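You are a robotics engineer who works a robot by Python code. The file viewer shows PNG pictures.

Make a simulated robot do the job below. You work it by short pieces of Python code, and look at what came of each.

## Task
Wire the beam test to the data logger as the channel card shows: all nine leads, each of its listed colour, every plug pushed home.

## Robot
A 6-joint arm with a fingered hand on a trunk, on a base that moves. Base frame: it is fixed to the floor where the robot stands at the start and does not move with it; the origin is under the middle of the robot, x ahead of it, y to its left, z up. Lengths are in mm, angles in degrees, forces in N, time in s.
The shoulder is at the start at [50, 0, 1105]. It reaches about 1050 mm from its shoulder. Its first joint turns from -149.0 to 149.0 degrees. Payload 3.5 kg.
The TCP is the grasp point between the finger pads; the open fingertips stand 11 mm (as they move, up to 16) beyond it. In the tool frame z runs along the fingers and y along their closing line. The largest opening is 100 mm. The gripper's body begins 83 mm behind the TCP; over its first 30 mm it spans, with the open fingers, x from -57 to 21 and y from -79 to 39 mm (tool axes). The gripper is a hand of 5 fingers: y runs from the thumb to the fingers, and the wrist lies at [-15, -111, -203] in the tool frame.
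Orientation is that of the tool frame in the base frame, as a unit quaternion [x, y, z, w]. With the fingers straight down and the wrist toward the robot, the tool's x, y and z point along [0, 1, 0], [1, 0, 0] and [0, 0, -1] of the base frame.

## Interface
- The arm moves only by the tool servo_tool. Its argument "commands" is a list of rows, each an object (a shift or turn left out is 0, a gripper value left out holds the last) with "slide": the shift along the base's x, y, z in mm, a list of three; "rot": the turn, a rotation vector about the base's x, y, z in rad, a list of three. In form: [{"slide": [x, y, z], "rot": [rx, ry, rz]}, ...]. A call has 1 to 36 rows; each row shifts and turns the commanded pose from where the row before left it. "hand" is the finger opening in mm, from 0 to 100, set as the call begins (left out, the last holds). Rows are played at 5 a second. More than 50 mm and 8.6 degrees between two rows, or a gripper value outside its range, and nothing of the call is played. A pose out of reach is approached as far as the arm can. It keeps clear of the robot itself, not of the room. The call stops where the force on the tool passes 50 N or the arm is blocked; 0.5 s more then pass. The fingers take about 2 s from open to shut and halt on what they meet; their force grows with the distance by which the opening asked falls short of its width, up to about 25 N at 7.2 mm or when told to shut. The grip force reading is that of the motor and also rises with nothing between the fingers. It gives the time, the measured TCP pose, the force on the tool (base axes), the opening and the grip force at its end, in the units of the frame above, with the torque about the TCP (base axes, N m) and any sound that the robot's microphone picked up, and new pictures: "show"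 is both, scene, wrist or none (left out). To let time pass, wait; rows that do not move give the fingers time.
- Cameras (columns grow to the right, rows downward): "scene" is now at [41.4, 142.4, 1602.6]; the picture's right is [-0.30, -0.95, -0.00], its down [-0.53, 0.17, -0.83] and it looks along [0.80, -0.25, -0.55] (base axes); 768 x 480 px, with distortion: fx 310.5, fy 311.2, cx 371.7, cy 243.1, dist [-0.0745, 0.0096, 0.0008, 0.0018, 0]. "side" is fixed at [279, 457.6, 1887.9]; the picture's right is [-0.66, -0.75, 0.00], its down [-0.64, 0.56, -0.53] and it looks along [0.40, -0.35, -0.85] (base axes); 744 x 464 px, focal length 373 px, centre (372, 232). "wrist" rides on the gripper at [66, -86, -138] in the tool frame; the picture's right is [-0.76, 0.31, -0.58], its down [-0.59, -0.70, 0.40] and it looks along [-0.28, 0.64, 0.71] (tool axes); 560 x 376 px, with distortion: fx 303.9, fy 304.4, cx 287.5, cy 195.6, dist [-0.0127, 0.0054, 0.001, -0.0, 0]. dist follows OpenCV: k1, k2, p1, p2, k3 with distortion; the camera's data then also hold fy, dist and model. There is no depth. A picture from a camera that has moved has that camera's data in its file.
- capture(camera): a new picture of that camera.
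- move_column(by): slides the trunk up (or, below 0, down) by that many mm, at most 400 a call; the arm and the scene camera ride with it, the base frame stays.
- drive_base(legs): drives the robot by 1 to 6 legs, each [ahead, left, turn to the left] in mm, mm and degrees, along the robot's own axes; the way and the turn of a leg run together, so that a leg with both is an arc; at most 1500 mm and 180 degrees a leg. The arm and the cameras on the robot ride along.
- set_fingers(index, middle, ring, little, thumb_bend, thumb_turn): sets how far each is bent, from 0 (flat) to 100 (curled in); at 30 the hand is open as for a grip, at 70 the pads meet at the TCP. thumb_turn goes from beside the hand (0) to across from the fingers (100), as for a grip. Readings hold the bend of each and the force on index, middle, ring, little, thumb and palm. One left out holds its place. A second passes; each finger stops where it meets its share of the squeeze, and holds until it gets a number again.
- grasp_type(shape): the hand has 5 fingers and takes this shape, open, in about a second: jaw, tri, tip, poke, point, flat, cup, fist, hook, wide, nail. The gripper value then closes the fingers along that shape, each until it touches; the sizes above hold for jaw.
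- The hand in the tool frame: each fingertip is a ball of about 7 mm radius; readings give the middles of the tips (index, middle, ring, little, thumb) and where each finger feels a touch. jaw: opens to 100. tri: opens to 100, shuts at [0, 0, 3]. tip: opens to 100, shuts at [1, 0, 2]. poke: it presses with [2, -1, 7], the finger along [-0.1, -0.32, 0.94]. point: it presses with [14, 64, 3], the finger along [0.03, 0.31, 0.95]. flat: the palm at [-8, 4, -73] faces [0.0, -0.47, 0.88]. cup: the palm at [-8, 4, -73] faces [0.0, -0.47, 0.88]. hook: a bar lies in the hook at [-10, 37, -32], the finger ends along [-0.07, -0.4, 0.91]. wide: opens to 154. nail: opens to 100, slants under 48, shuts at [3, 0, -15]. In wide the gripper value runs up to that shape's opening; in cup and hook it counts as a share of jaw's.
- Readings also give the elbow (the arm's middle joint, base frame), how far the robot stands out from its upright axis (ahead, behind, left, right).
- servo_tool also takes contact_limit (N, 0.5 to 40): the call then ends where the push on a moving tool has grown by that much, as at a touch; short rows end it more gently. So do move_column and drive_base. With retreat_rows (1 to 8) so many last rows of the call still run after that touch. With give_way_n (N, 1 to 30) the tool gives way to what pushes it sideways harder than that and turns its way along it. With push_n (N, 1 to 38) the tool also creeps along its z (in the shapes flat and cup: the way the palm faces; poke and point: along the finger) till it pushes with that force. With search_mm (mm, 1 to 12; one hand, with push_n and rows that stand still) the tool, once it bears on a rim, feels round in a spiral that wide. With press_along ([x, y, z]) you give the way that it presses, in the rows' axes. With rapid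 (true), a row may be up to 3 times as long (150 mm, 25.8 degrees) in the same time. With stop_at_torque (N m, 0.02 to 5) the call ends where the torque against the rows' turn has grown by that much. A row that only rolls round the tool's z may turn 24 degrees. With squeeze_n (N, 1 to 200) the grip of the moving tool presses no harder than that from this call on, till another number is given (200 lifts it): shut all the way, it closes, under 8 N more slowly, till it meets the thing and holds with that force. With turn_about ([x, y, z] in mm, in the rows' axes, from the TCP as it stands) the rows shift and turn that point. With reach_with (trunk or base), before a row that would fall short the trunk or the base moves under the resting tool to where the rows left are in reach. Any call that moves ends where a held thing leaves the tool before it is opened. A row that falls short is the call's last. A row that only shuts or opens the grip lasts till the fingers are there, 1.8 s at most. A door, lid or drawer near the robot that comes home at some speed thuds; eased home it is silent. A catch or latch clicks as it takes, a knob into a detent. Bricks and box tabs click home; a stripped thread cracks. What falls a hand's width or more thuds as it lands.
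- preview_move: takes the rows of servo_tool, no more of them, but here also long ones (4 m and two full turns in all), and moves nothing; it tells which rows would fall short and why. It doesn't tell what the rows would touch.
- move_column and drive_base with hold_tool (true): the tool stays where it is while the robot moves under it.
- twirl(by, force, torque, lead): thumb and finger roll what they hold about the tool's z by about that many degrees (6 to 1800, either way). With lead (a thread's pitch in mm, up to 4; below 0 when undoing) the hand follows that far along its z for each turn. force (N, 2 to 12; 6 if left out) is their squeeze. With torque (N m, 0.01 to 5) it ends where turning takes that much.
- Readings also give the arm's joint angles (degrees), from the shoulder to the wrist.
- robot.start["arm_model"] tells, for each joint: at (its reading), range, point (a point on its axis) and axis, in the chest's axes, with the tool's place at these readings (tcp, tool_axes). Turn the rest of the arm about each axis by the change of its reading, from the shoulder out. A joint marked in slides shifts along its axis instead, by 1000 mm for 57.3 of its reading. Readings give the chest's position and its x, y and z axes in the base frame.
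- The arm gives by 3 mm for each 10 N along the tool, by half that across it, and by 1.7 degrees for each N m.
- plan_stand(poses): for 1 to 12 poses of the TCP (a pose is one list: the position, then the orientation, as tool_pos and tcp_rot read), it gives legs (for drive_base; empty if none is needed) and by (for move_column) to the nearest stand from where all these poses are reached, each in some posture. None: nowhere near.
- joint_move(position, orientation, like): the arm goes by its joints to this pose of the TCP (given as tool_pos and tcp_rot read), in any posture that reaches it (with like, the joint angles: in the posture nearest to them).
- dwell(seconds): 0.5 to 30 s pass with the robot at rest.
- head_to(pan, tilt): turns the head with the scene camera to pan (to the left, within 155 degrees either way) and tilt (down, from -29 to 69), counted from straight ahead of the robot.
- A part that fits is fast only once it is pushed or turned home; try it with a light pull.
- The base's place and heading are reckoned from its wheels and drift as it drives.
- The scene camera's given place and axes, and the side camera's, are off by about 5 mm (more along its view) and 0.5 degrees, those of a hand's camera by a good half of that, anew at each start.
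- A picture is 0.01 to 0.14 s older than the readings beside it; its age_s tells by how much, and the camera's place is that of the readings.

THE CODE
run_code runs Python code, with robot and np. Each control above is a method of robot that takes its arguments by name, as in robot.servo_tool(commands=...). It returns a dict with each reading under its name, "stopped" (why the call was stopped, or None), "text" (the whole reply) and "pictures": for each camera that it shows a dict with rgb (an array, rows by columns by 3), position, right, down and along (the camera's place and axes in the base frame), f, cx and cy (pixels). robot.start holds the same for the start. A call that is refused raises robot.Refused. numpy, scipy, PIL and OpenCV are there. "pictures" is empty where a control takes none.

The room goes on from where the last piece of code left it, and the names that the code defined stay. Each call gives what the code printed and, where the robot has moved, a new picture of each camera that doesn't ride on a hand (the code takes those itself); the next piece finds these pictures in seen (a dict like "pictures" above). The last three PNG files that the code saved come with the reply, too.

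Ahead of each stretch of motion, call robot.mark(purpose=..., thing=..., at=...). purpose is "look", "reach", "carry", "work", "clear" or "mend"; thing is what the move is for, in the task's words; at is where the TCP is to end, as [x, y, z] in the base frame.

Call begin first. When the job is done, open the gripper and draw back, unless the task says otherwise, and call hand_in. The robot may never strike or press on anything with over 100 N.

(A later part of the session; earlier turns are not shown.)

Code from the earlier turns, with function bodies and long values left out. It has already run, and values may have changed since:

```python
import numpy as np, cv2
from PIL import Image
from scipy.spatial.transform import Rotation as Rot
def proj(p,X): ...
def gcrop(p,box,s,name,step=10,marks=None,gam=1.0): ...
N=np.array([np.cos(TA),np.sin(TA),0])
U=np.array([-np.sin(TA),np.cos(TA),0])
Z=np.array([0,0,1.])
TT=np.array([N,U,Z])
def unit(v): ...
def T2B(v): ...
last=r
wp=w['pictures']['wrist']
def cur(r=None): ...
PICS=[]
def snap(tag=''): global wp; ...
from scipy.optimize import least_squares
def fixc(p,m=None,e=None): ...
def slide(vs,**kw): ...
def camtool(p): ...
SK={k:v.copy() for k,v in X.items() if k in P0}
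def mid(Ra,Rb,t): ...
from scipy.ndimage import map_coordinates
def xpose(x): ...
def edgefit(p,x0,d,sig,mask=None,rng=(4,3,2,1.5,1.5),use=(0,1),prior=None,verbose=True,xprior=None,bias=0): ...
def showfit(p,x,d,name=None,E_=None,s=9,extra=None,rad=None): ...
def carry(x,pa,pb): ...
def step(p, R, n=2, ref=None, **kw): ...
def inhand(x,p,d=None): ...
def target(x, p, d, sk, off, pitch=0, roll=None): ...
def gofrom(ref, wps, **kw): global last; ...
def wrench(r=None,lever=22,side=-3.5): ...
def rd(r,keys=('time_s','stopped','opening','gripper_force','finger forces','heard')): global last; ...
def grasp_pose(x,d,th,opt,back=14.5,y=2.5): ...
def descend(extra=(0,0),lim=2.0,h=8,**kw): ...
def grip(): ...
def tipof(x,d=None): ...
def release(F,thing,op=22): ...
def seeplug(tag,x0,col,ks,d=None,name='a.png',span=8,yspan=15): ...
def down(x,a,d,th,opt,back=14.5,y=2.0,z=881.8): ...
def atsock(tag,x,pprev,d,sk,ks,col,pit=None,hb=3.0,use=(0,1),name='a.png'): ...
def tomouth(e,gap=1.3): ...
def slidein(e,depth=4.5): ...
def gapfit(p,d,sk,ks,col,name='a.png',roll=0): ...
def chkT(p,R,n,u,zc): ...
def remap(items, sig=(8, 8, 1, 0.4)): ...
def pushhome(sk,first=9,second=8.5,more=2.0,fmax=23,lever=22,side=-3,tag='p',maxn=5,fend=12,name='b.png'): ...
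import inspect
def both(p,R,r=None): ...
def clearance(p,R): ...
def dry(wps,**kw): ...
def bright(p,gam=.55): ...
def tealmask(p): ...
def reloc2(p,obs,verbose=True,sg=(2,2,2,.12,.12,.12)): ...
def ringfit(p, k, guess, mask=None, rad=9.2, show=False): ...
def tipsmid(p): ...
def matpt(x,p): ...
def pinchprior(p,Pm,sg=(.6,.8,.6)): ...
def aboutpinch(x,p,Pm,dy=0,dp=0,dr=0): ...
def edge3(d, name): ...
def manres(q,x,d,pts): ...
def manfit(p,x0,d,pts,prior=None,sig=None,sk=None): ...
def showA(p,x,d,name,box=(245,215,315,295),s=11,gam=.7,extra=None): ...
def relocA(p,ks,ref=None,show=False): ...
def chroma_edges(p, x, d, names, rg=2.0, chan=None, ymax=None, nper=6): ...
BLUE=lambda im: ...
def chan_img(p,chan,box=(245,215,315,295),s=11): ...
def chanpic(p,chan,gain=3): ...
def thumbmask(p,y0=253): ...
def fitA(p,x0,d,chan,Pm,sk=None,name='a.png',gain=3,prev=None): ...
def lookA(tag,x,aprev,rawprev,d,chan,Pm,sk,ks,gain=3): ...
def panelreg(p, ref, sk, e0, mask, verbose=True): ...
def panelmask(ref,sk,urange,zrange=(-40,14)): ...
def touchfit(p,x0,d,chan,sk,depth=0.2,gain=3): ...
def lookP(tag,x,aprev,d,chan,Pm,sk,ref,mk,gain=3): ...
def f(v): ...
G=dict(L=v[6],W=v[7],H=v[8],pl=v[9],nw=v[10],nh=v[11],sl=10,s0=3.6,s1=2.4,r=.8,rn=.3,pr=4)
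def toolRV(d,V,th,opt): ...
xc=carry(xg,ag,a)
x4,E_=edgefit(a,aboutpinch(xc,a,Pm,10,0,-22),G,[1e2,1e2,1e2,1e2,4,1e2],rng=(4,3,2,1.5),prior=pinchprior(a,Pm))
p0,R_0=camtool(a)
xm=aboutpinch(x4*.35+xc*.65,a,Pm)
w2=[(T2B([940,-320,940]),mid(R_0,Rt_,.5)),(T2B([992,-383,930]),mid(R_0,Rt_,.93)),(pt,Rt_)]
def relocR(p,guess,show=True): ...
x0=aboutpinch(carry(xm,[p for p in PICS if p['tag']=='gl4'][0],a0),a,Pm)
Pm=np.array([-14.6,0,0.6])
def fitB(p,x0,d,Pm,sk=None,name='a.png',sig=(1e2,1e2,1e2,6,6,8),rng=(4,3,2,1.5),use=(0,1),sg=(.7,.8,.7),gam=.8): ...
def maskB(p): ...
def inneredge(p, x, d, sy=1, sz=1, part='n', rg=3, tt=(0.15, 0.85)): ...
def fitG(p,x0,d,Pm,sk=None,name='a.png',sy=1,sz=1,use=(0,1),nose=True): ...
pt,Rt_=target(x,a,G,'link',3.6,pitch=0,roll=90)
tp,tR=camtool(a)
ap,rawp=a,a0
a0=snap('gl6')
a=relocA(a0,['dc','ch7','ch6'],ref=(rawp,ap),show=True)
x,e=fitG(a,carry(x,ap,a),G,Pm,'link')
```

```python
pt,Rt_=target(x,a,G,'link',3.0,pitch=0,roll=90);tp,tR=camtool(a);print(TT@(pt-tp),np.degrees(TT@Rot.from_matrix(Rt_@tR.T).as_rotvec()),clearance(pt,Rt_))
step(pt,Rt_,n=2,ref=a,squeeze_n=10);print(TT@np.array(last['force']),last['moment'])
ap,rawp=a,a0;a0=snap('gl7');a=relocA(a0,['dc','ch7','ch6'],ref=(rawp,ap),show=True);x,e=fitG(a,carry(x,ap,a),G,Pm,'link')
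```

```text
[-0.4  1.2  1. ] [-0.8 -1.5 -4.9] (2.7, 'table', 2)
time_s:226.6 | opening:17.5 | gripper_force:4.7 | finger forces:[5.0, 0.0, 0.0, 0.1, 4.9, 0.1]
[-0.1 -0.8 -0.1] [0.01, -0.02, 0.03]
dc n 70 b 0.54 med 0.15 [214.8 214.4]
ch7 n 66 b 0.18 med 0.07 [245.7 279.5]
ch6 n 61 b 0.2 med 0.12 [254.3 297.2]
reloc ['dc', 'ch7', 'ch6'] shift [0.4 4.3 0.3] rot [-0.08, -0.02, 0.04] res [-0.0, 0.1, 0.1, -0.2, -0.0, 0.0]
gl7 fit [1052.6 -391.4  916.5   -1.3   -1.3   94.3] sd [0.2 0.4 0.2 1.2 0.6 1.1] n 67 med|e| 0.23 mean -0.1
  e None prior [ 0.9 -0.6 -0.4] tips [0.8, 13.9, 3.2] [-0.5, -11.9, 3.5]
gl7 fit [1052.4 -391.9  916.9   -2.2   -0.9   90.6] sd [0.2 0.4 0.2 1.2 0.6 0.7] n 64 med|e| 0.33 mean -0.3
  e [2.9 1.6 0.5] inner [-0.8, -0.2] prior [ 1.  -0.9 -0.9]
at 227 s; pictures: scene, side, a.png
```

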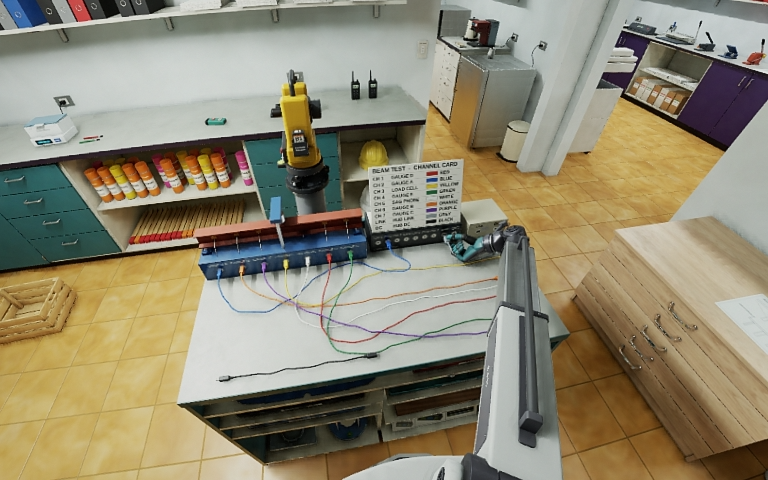

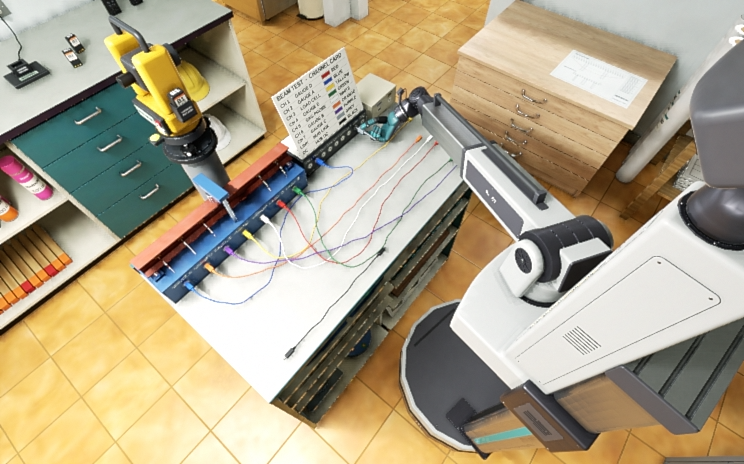

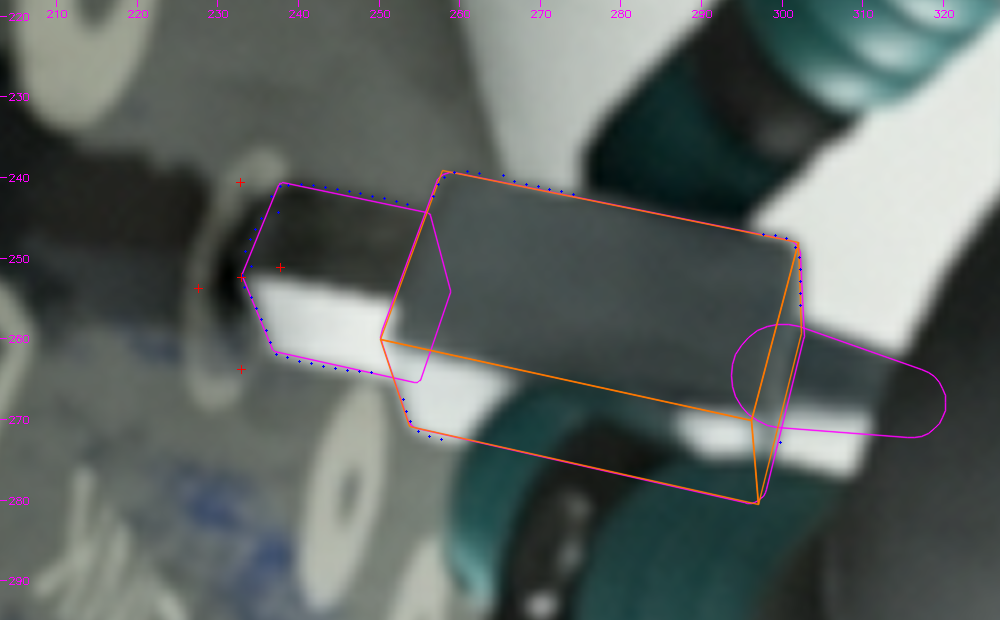

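```python
robot.mark(purpose='work',thing='grey lead, left plug',at=list(cur()[0]+T2B([14,0,0])))
r=slide([[.4,1.1,.7],[2.1,0,0],[2.1,0,0],[2.1,0,0]],contact_limit=2.5)
ap,rawp=a,a0;a0=snap('gl8');a=relocA(a0,['dc','ch7','ch6'],ref=(rawp,ap),show=True);x,e=fitG(a,carry(x,ap,a),G,Pm,'link',use=(0,),nose=(.05,.45))
```

```text
time_s:228.6 | stopped:stopped in row 4: the force on the tool chan | opening:17.5 | gripper_force:6.9 | finger forces:[7.1, 0.0, 0.1, 0.1, 7.0, 0.0]
   table [1039.8 -397.   918.5] F [-1.5  0.4  0.4] M [0.016, -0.023, 0.01]
dc n 67 b 0.68 med 0.13 [223.5 213.2]
ch7 n 57 b 0.24 med 0.11 [252.1 279.4]
ch6 n 48 b 0.34 med 0.15 [260.1 296.9]
reloc ['dc', 'ch7', 'ch6'] shift [-0.6  4.4  0.5] rot [-0.06, -0.01, 0.06] res [-0.1, 0.1, 0.1, -0.3, -0.0, 0.2]
gl8 fit [1057.1 -388.6  916.4    1.8   -2.9   95.6] sd [0.2 0.6 0.3 2.  1.2 2.6] n 29 med|e| 0.17 mean -0.01
  e None prior [ 0.2 -0.6  0.3] tips [0.8, 13.9, 3.2] [-0.8, -11.0, 3.2]
gl8 fit [1057.1 -389.7  916.6   -2.4   -1.1   87.7] sd [0.2 0.6 0.3 1.8 0.9 1.3] n 28 med|e| 0.2 mean -0.02
  e [-1.8 -0.7  0.8] inner [-0.4, -0.3] prior [ 0.3 -0.4  0.2]
at 229 s; pictures: scene, side, a.png
```

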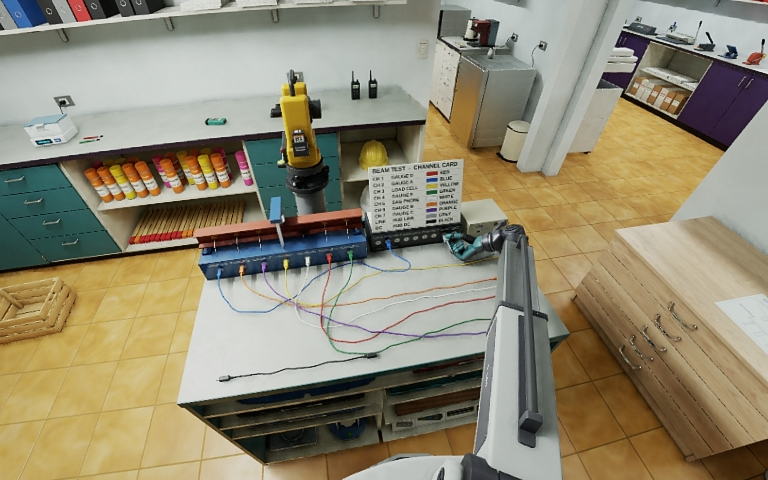

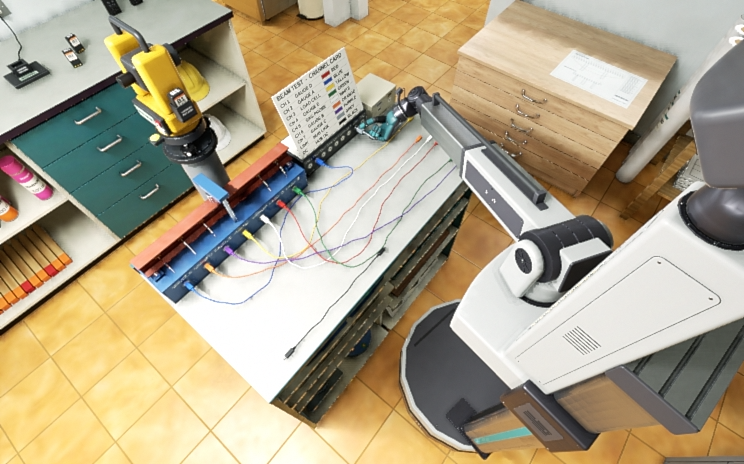

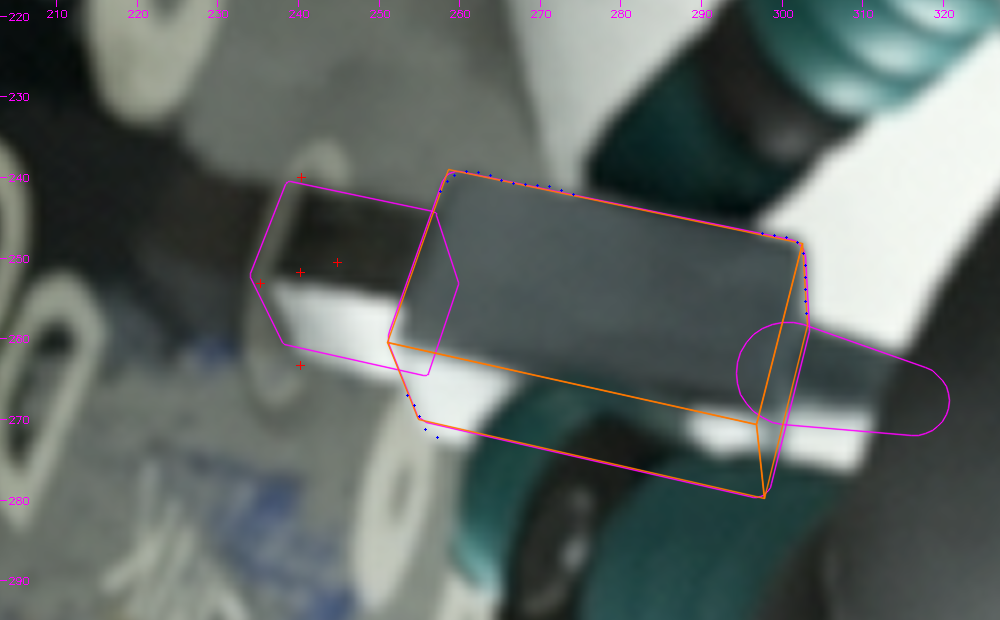

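```python
r=robot.servo_tool(commands=[{'slide':[float(v) for v in T2B([2,0,0])]}]*3+[{'slide':[0,0,0]}],squeeze_n=25);rd(r);wrench(r,20,0);print(r['fingertips'][0],r['fingertips'][4])
ap,rawp=a,a0;a0=snap('gl9');a=relocA(a0,['dc','ch7'],ref=(rawp,ap),show=True);x,e=fitB(a,carry(x,ap,a),G,Pm,'link',use=(0,))
```

```text
time_s:231.0 | opening:7.2 | gripper_force:24.9 | finger forces:[24.9, 0.0, 0.0, 0.1, 23.5, 0.0]
   F [-3.8 -1.  -1.7] couple at mouth [24. 12.  0.]
[1.0, 12.7, 3.1] [-3.8, -10.9, 2.9]
dc n 56 b 0.31 med 0.2 [234.1 218.2]
ch7 n 45 b -0.01 med 0.07 [259.8 283. ]
reloc ['dc', 'ch7'] shift [0.5 4.5 0.5] rot [-0.08, -0.02, 0.04] res [-0.0, 0.1, 0.1, -0.1]
gl9 fit [1062.  -390.6  915.6   -1.9    1.8   76.5] sd [0.4 1.1 0.5 3.7 2.  1.6] n 21 med|e| 0.23 mean 0.02
  e [-6.7  0.2  1.2] prior [1.3 1.2 0.2] tips [1.0, 12.7, 3.1] [-3.8, -10.9, 2.9]
at 231 s; pictures: scene, side, a.png
```

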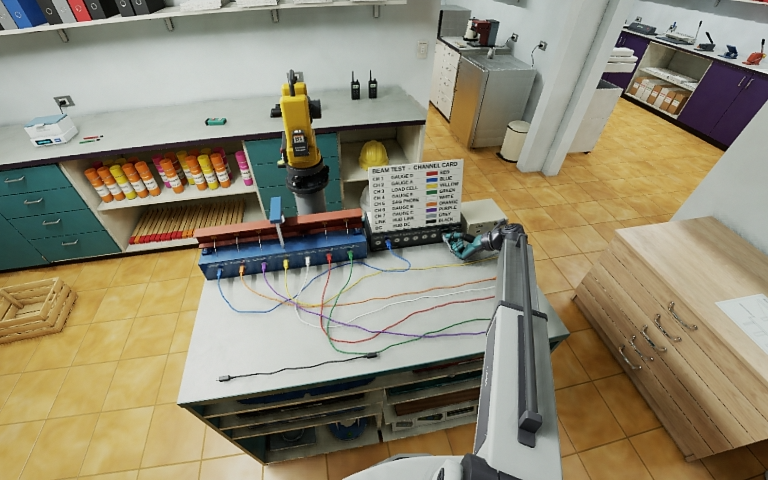

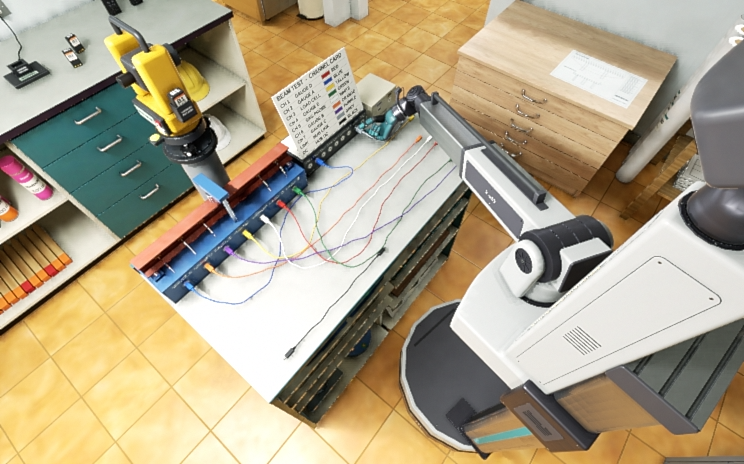

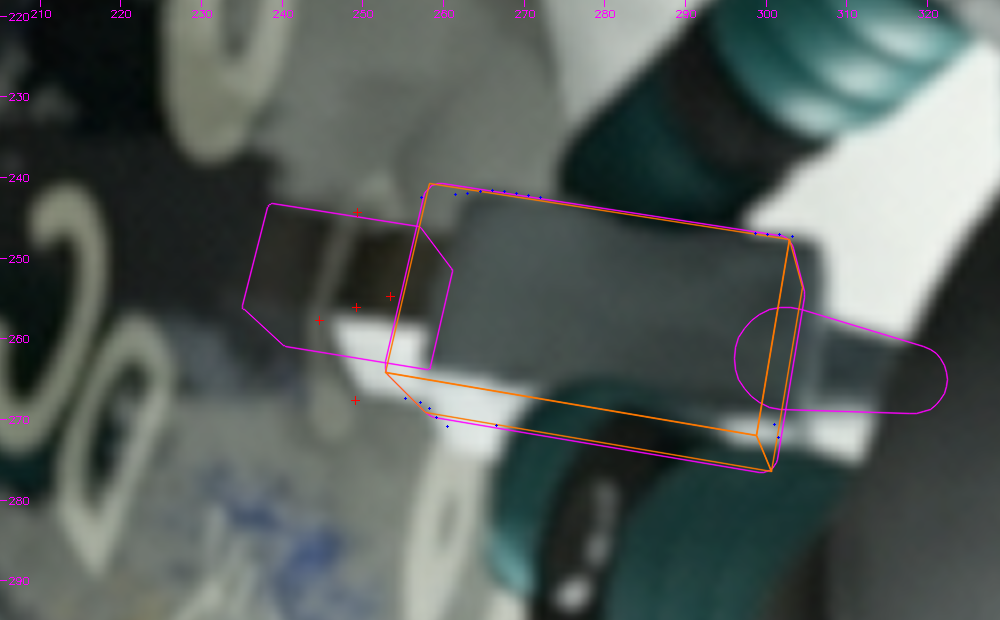

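```python
ok,F=pushhome('link',first=6,second=4.5,side=0,maxn=3);print(ok,F,last['finger forces'])
a0=wp;gcrop(bright(a0,.7),(200,210,330,300),9,'a.png');
```

```text
time_s:232.2 | opening:6.8 | gripper_force:24.4 | finger forces:[27.9, 0.1, 0.1, 0.0, 27.1, 0.1]
   F [-12.3  -2.5  -2.4] couple at mouth [52. -7. 95.]
   tips [1.0, 12.7, 3.1] [-5.5, -9.2, 1.7]
time_s:233.1 | opening:7.2 | gripper_force:24.8 | finger forces:[27.2, 0.0, 0.0, 0.0, 28.2, 0.1]
   F [-17.5  -1.6  -0.7] couple at mouth [118. 107. 120.]
   tips [1.0, 12.7, 3.1] [-5.8, -9.0, 1.7]
time_s:233.9 | opening:7.2 | gripper_force:25.0 | finger forces:[26.8, 0.1, 0.0, 0.0, 29.2, 0.0]
   F [-20.1  -3.6  -0.2] couple at mouth [173.  99. 175.]
   tips [1.0, 12.7, 3.1] [-8.0, -8.3, 0.9]
time_s:234.7 | opening:7.2 | gripper_force:25.6 | finger forces:[26.3, 0.1, 0.1, 0.0, 29.5, 0.0]
   F [-21.8  -3.1   0.9] couple at mouth [134. 131. 165.]
   tips [1.0, 12.7, 3.1] [-8.9, -8.2, 0.6]
time_s:235.4 | opening:7.2 | gripper_force:25.4 | finger forces:[26.0, 0.0, 0.1, 0.0, 29.3, 0.1]
   F [-21.   -1.1   1.1] couple at mouth [173. 159. 179.]
   tips [1.0, 12.7, 3.1] [-9.3, -8.7, 0.5]
False [-21.   -1.1   1.1] [26.0, 0.0, 0.1, 0.0, 29.3, 0.1]
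at 236 s; pictures: scene, side, b.png, a.png
```

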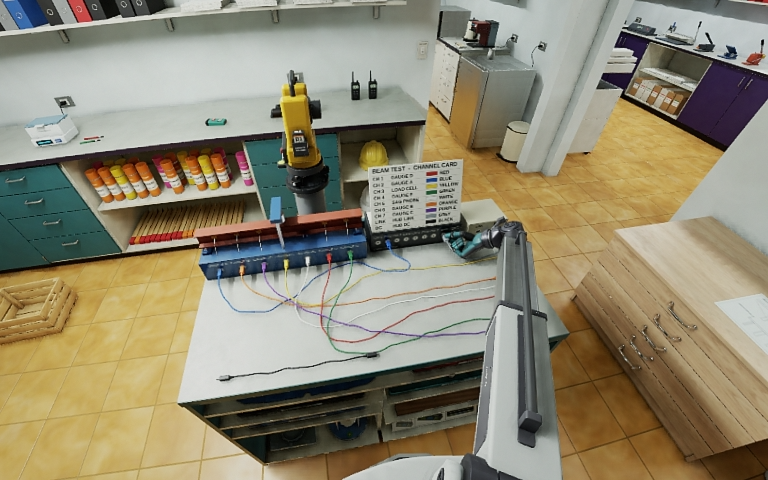

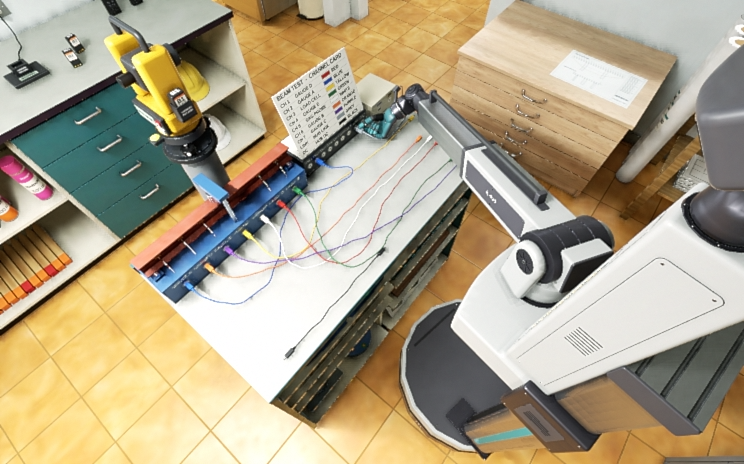

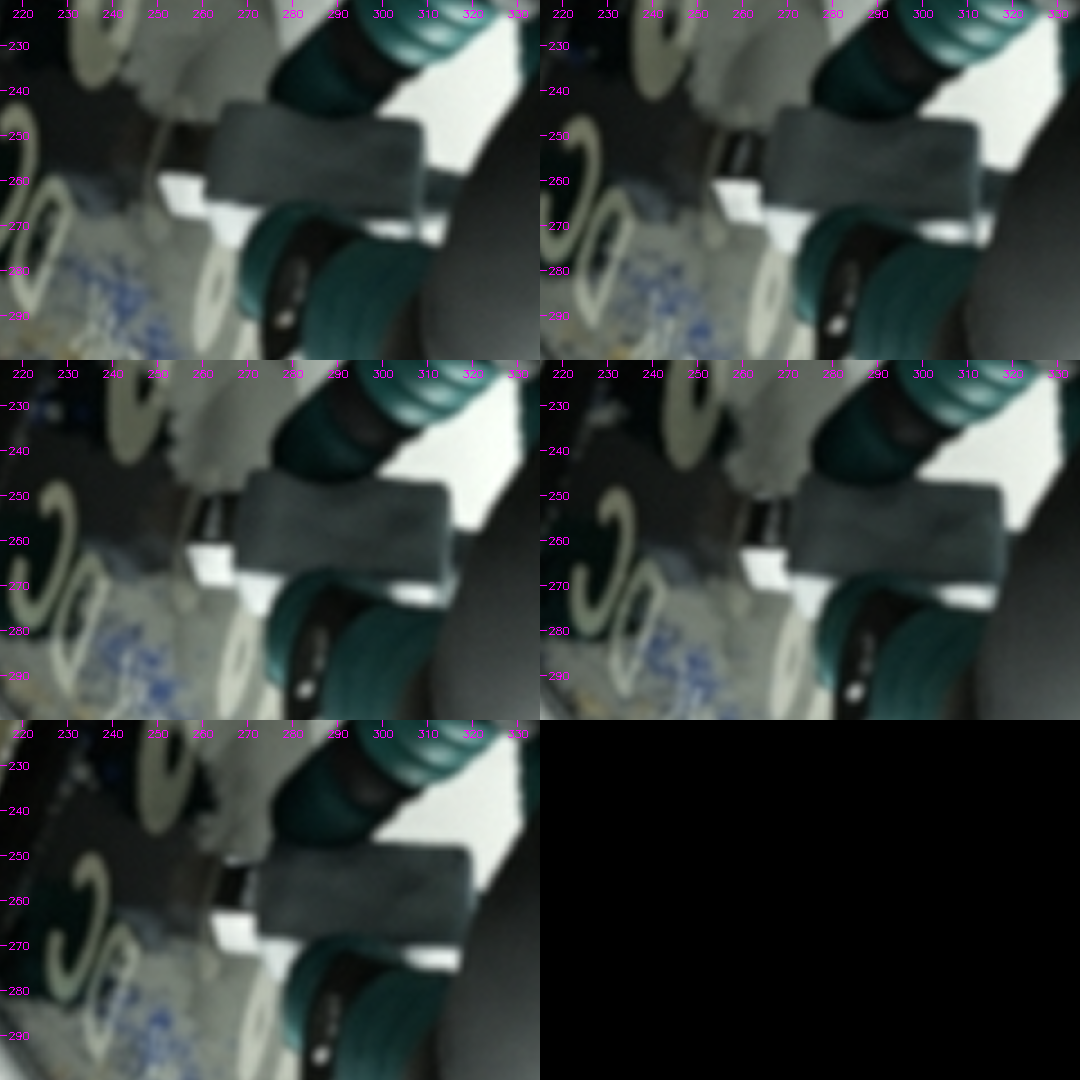

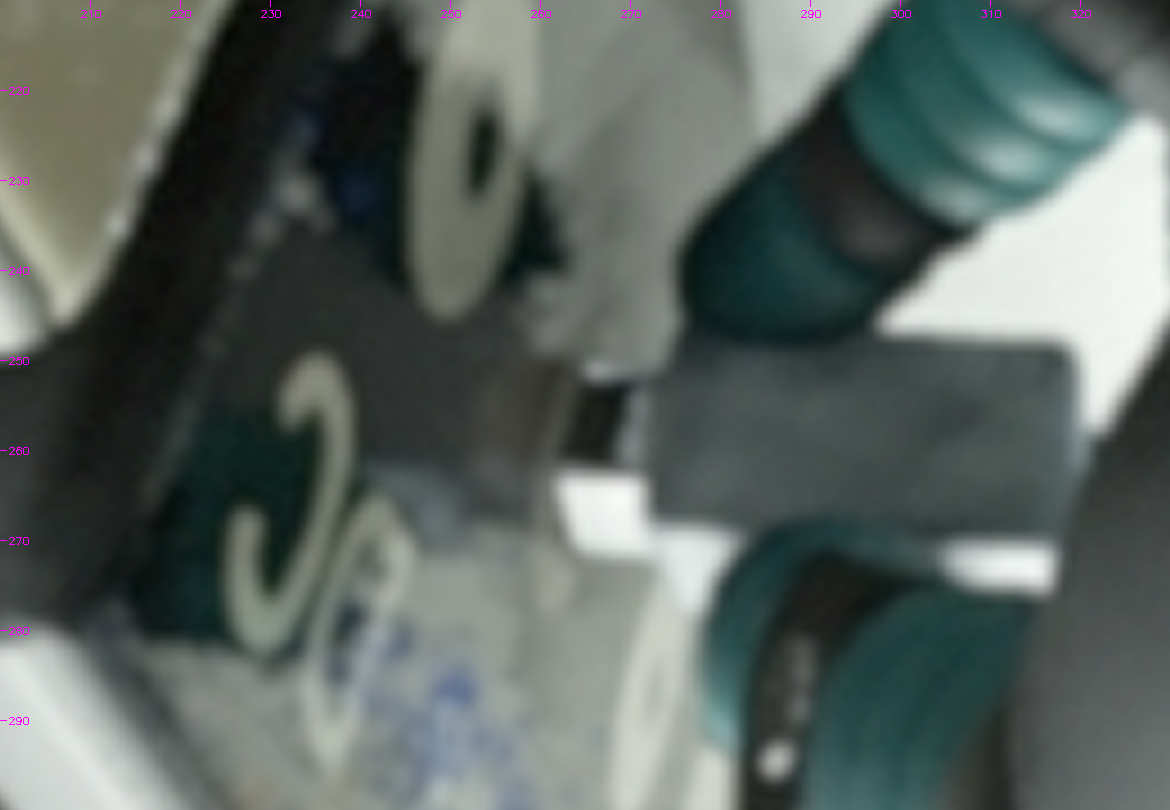

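```python
robot.mark(purpose='mend',thing='grey lead, left plug',at=list(cur()[0]+T2B([-25,0,0])))
slide([[-5,0,0],[-4,0,0],[-1,0,0],[0,0,0]],hand=19)
ap,rawp=a,[p for p in PICS if p['tag']=='gl9'][0];a0=snap('gl10');a=relocA(a0,['dc','ch7'],ref=(rawp,ap),show=True)
x0=np.r_[TT@SK['link']+[-5.7,0,0],0,0,90];pb=bright(a,.7)
x,E_=edgefit(pb,x0,G,(1e2,.4,.4,3,4,3),rng=(4,3,2,1.5),mask=maskB(a),use=(0,));showfit(pb,x,G,'a.png',E_,rad=70);inhand(x,a,G);print(last['fingertips'],TT@SK['link'])
```

```text
time_s:237.0 | opening:22.5 | gripper_force:0.0 | finger forces:[0.0, 0.1, 0.0, 0.0, 0.1, 0.0]
   table [1053.8 -400.1  915.2] F [0.1 0.4 1.2] M [-0.002, -0.01, 0.02]
dc n 54 b 0.63 med 0.1 [249.2 221.4]
ch7 n 0 b 0.55 med 0.0 [272.9 286.6]
reloc ['dc', 'ch7'] shift [-0.6  7.9 -1.4] rot [0.17, 0.04, -0.44] res [0.5, 0.0, -0.7, 0.0]
gl10 fit [1061.  -391.   916.7   -0.2    4.1   88.3] sd [0.3 0.4 0.2 2.7 1.5 1.4] n 23 med|e| 0.1 mean 0.02
   centre in tool [-5.5 -0.4 -5.4] tcp [1055.3 -390.6  914.9]
[[0.1, 16.8, 2.9], [-9.2, -12.6, -31.8], [-23.4, -16.8, -41.8], [-33.6, -15.7, -50.0], [-0.1, -17.8, 2.9]] [1066.5 -390.8  917.2]
at 237 s; pictures: scene, side, a.png
```

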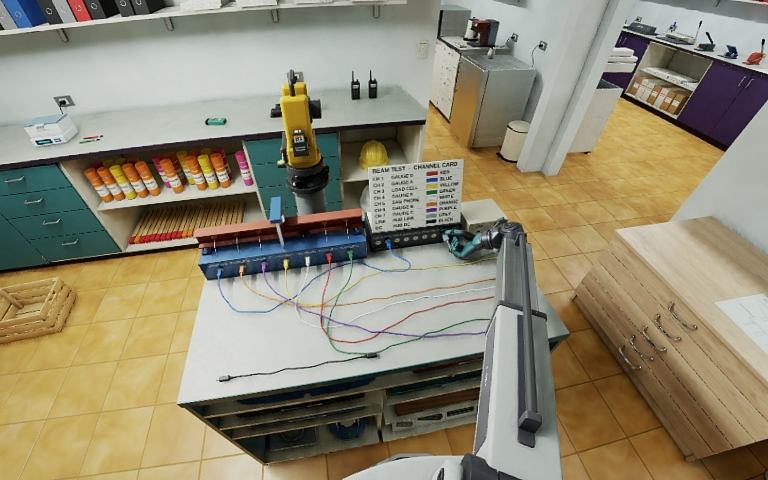

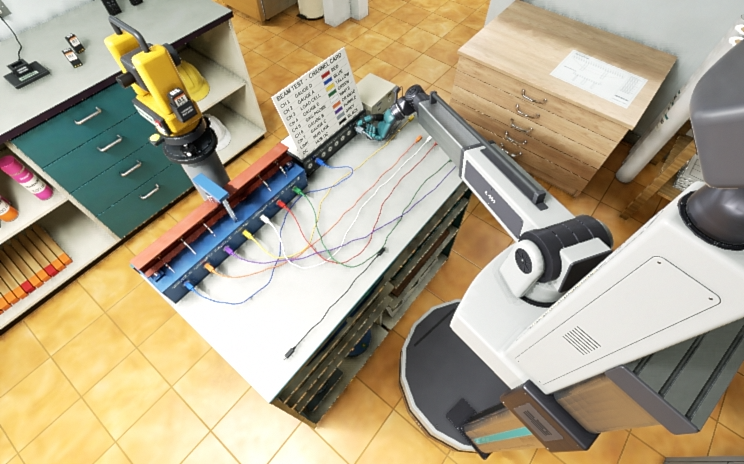

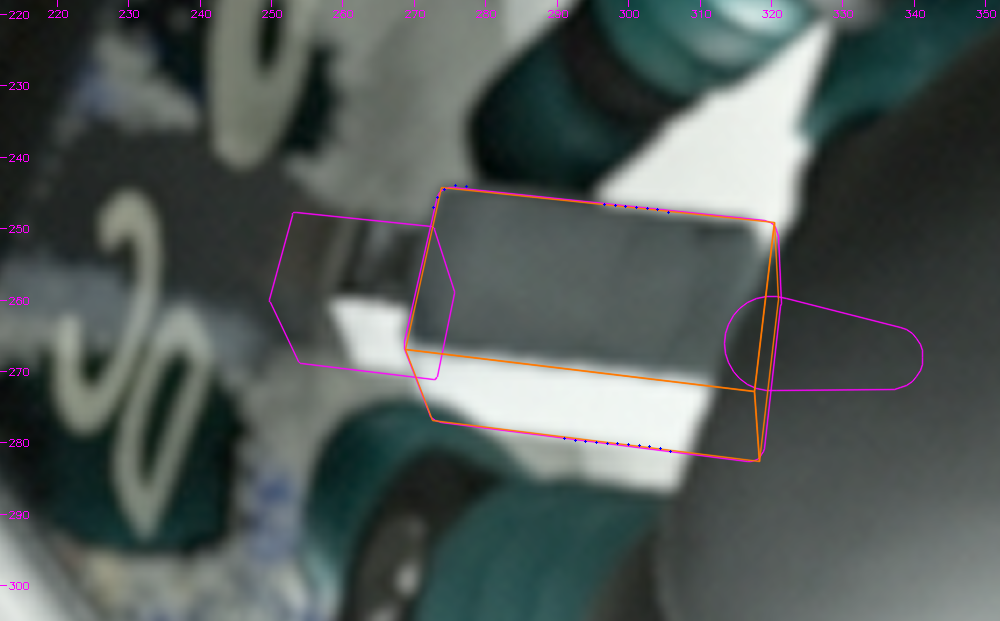

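```python
def reloc3(p,obs,sh,sg=.8,verbose=True):
    Xs=np.array([SK[k] for k in obs]);O=np.array(list(obs.values()));e0_=np.r_[T2B(sh),0,0,0]
    f=lambda e:np.r_[(proj(fixc(p,None,e),Xs)-O).ravel()/.2,(e-e0_)/np.array([sg]*3+[.1]*3)]
    s=least_squares(f,e0_);e=s.x;q=fixc(p,np.zeros(6),e);q['obs']=obs;q['sh']=TT@e[:3]
    if verbose: print('reloc',list(obs),'shift',TT@e[:3],'rot',np.round(e[3:],2).tolist(),'res',np.round(s.fun[:-6]*.2,1).tolist())
    return q
def rel(p,ks,sh,sg=.8,nmin=20):
    q=fixc(p,None,np.r_[T2B(sh),0,0,0]);obs={}
    for k in ks:
        g=proj(q,SK[k])[0]
        if 0<g[0]<560 and 0<g[1]<376:
            uv,n_=ringfit2(p,k,g)
            if n_>=nmin: obs[k]=uv
    return reloc3(p,obs,sh,sg) if obs else dict(fixc(p,np.zeros(6),np.r_[T2B(sh),0,0,0]),sh=np.array(sh))
src=inspect.getsource(ringfit).replace('def ringfit(','def ringfit2(').replace('return proj(q,X0)[0]+d','return proj(q,X0)[0]+d,int(ok.sum())');exec(src)
a=rel(a0,['dc'],[.3,4.5,.3])
x,E_=edgefit(bright(a,.7),x,G,(1e2,.4,.4,3,4,3),rng=(3,2,1.5),mask=maskB(a),use=(0,))
tp,tR=camtool(a);o,R=xpose(x);Rn=Rot.from_rotvec(N*np.radians(-7)).as_matrix()@tR
pc=o-R[:,0]*(G['L']+7.5);pt=pc-Rn@np.array([.5,0,3.]);print(TT@tp,TT@pt,clearance(pt,Rn))
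step(pt,Rn,n=3,ref=a)
ap=a;a0=snap('gl11');a=rel(a0,['dc','ch7','ch6'],ap['sh'])
x,E_=edgefit(bright(a,.7),x,G,(1,.4,.4,3,4,3),rng=(3,2,1.5),mask=maskB(a),use=(0,));showfit(bright(a,.7),x,G,'a.png',E_,rad=80)
tp,tR=camtool(a);o,R=xpose(x);print('rear face centre in tool',tR.T@(o-R[:,0]*G['L']-tp),'pinch in plug',matpt(x,a))
```

```text
reloc ['dc'] shift [-0.9  5.1  0.5] rot [0.01, 0.02, 0.05] res [0.0, 0.0]
gl10 fit [1060.3 -391.   916.8   -0.3    3.9   90.6] sd [0.2 0.4 0.2 2.4 1.4 1.5] n 24 med|e| 0.12 mean -0.03
[1053.7 -393.3  916.3] [1023.9 -392.7  914.7] (3.3, 'table', 2)
time_s:239.0 | opening:19.1 | gripper_force:0.0 | finger forces:[0.0, 0.0, 0.0, 0.0, 0.0, 0.0]
reloc ['dc', 'ch7', 'ch6'] shift [-0.8  6.1  1. ] rot [-0.04, -0.02, 0.07] res [-0.1, 0.1, 0.0, -0.1, 0.1, -0.0]
gl11 fit [1060.  -391.2  916.8    4.3    1.5   93.5] sd [0.2 0.3 0.2 1.3 1.  1.6] n 58 med|e| 0.12 mean -0.08
rear face centre in tool [ 7.  -2.4  7.9] pinch in plug [-34.9  -1.   -1.7]
at 239 s; pictures: scene, side, a.png
```

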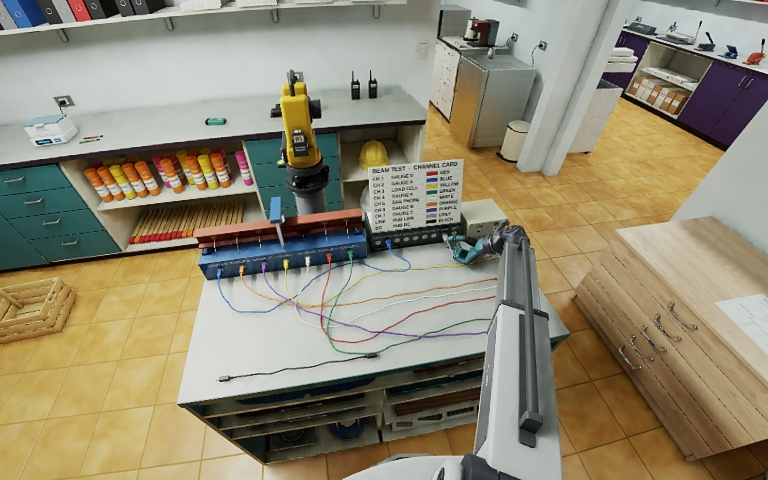

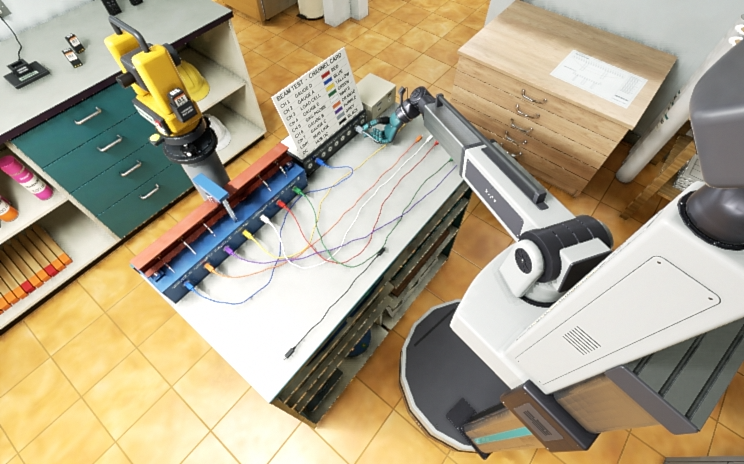

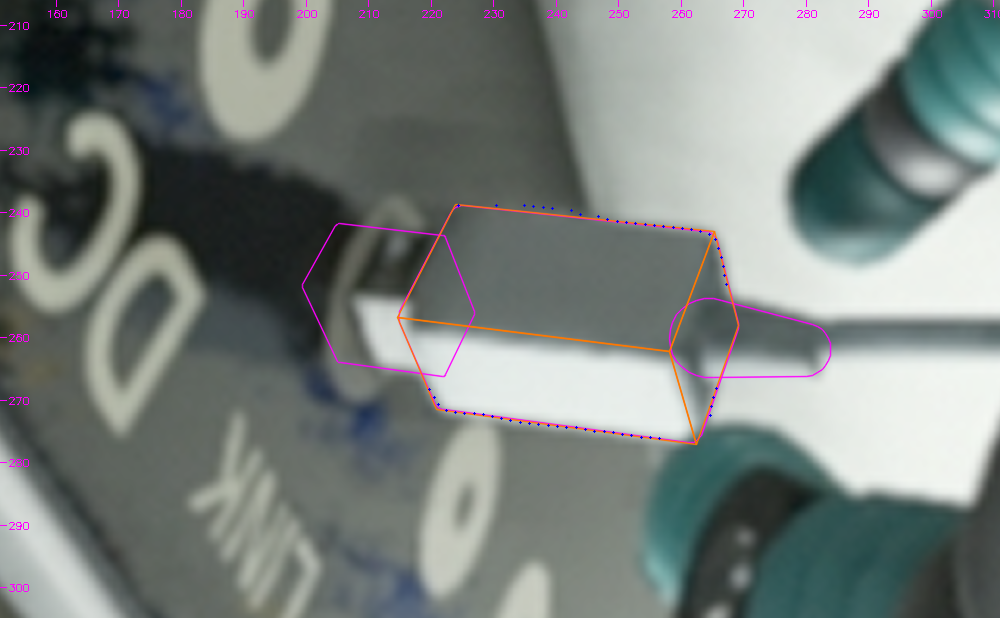

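```python
r=slide([[0,-.7,1.0],[0,0,0],[0,0,0],[0,0,0],[0,0,0]],hand=0,squeeze_n=9);print(r['fingertips'][0],r['fingertips'][4],r.get('touch'))
def look1(tag,ks,box=(200,220,320,295),s=8,gam=.7):
    global a,a0
    a0=snap(tag);a=rel(a0,ks,a['sh']);return gcrop(bright(a,gam),box,s,None,marks=proj(fixc(a),[SK[k] for k in SK]))
Image.fromarray(look1('gl12',['dc','ch7'])).save('a.png')
```

```text
time_s:241.2 | opening:14.5 | gripper_force:0.0 | finger forces:[0.1, 0.1, 0.0, 0.1, 0.2, 0.0]
   table [1023.5 -400.7  916. ] F [0.  0.1 0.2] M [-0.004, 0.031, 0.01]
[1.3, 12.6, 2.5] [-1.3, -8.2, 2.6] None
reloc ['dc', 'ch7'] shift [-0.5  5.5  0.3] rot [-0.08, -0.01, 0.02] res [-0.1, 0.0, 0.1, -0.1]
at 241 s; pictures: scene, side, a.png
```

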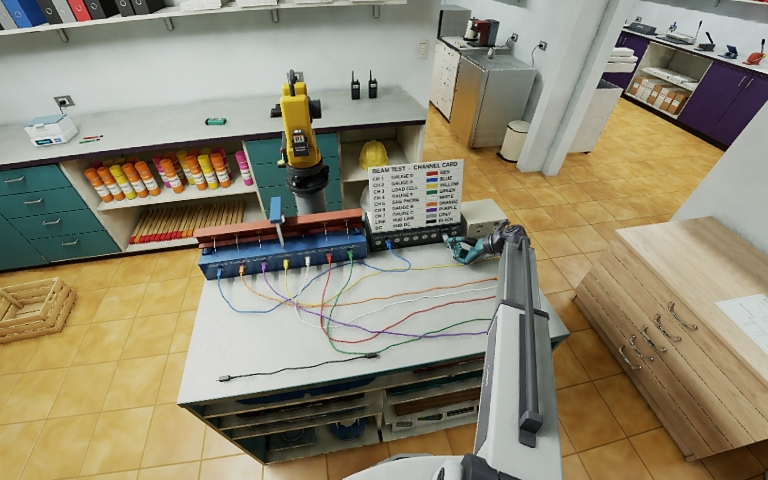

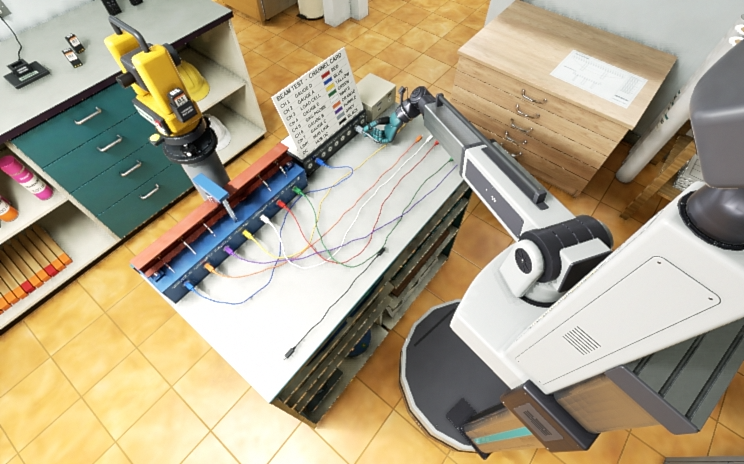

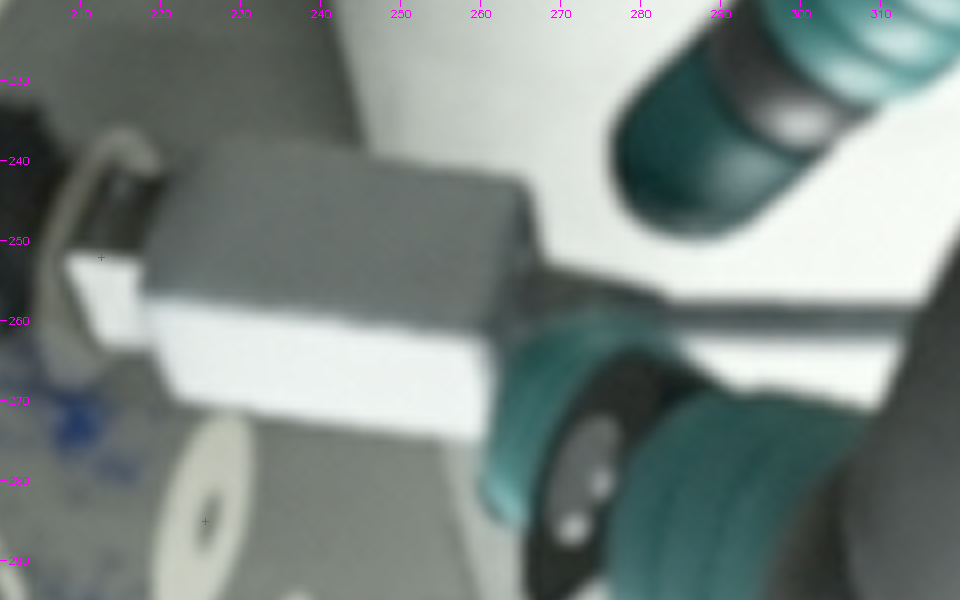

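```python
r=slide([[0,0,.8],[0,0,.7],[0,0,0],[0,0,0]]);print(r['fingertips'][0],r['fingertips'][4],r.get('touch'))
Image.fromarray(look1('gl13',['dc','ch7'])).save('a.png')
```

```text
time_s:244.6 | opening:10.4 | gripper_force:0.1 | finger forces:[0.1, 0.1, 0.1, 0.0, 0.0, 0.0]
   table [1024.2 -400.1  915.1] F [ 0.7  0.1 -0.4] M [-0.012, -0.008, -0.02]
[1.3, 14.8, 2.4] [-0.3, -10.3, 3.2] None
reloc ['dc', 'ch7'] shift [-0.   4.2  0.9] rot [-0.02, -0.03, 0.07] res [-0.2, -0.1, 0.2, 0.1]
at 245 s; pictures: scene, side, a.png
```

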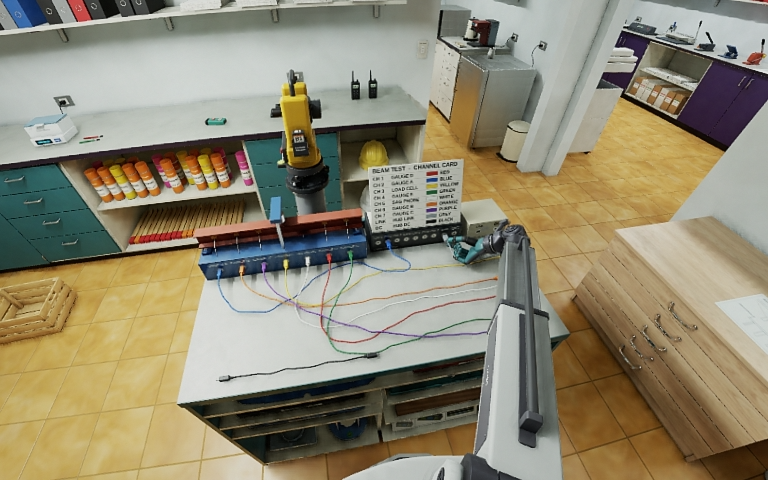

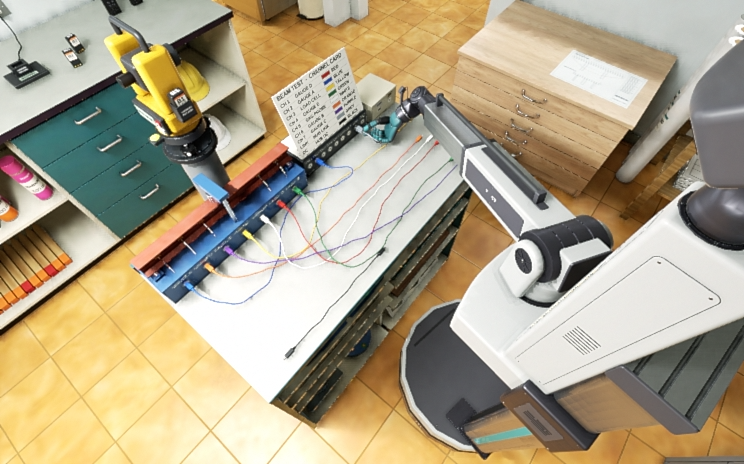

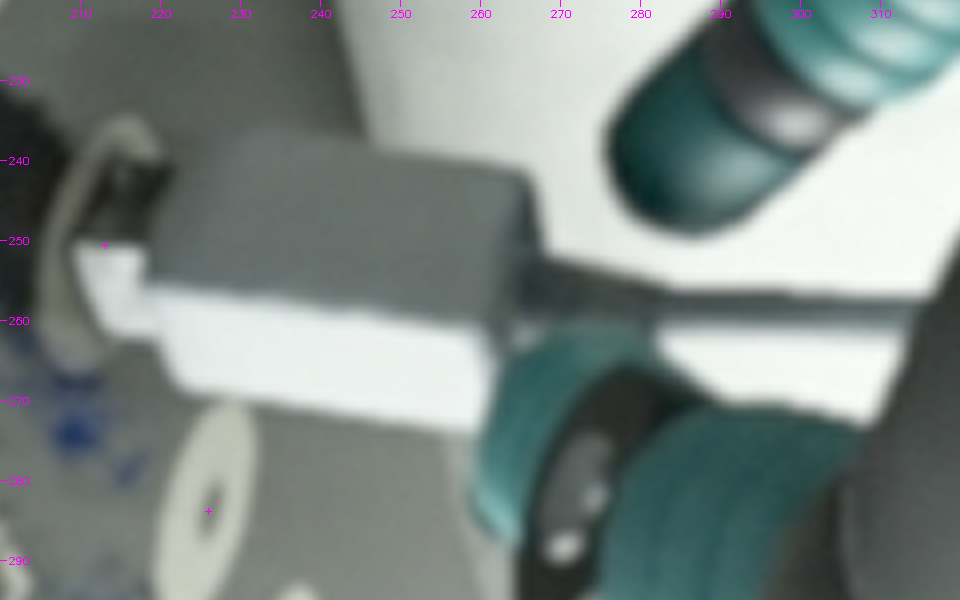

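```python
print(last['bend'],last['fingertips'])
r=slide([[0,0,0]],hand=2,squeeze_n=25);print(r['fingertips'][0],r['fingertips'][4],r.get('touch'),r['bend'])
Image.fromarray(look1('gl14',['dc','ch7'])).save('a.png')
```

```text
[63.0, 91.0, 94.0, 95.0, 68.0, 100.0] [[1.3, 14.8, 2.4], [-9.0, -11.2, -32.5], [-23.6, -17.4, -41.4], [-33.0, -16.5, -48.0], [-0.3, -10.3, 3.2]]
time_s:246.6 | opening:15.6 | gripper_force:8.4 | finger forces:[0.3, 0.0, 0.0, 0.0, 0.0, 0.1]
   table [1024.3 -400.1  915.1] F [ 0.9 -0.5 -0.2] M [-0.017, -0.038, 0.03]
[1.8, 8.1, 2.5] [1.3, -9.4, 3.5] None [71.0, 92.0, 95.0, 98.0, 69.0, 100.0]
reloc ['dc', 'ch7'] shift [-0.2  3.9  1.1] rot [-0.04, -0.01, 0.08] res [-0.1, 0.0, 0.2, -0.0]
at 247 s; pictures: scene, side, a.png
```

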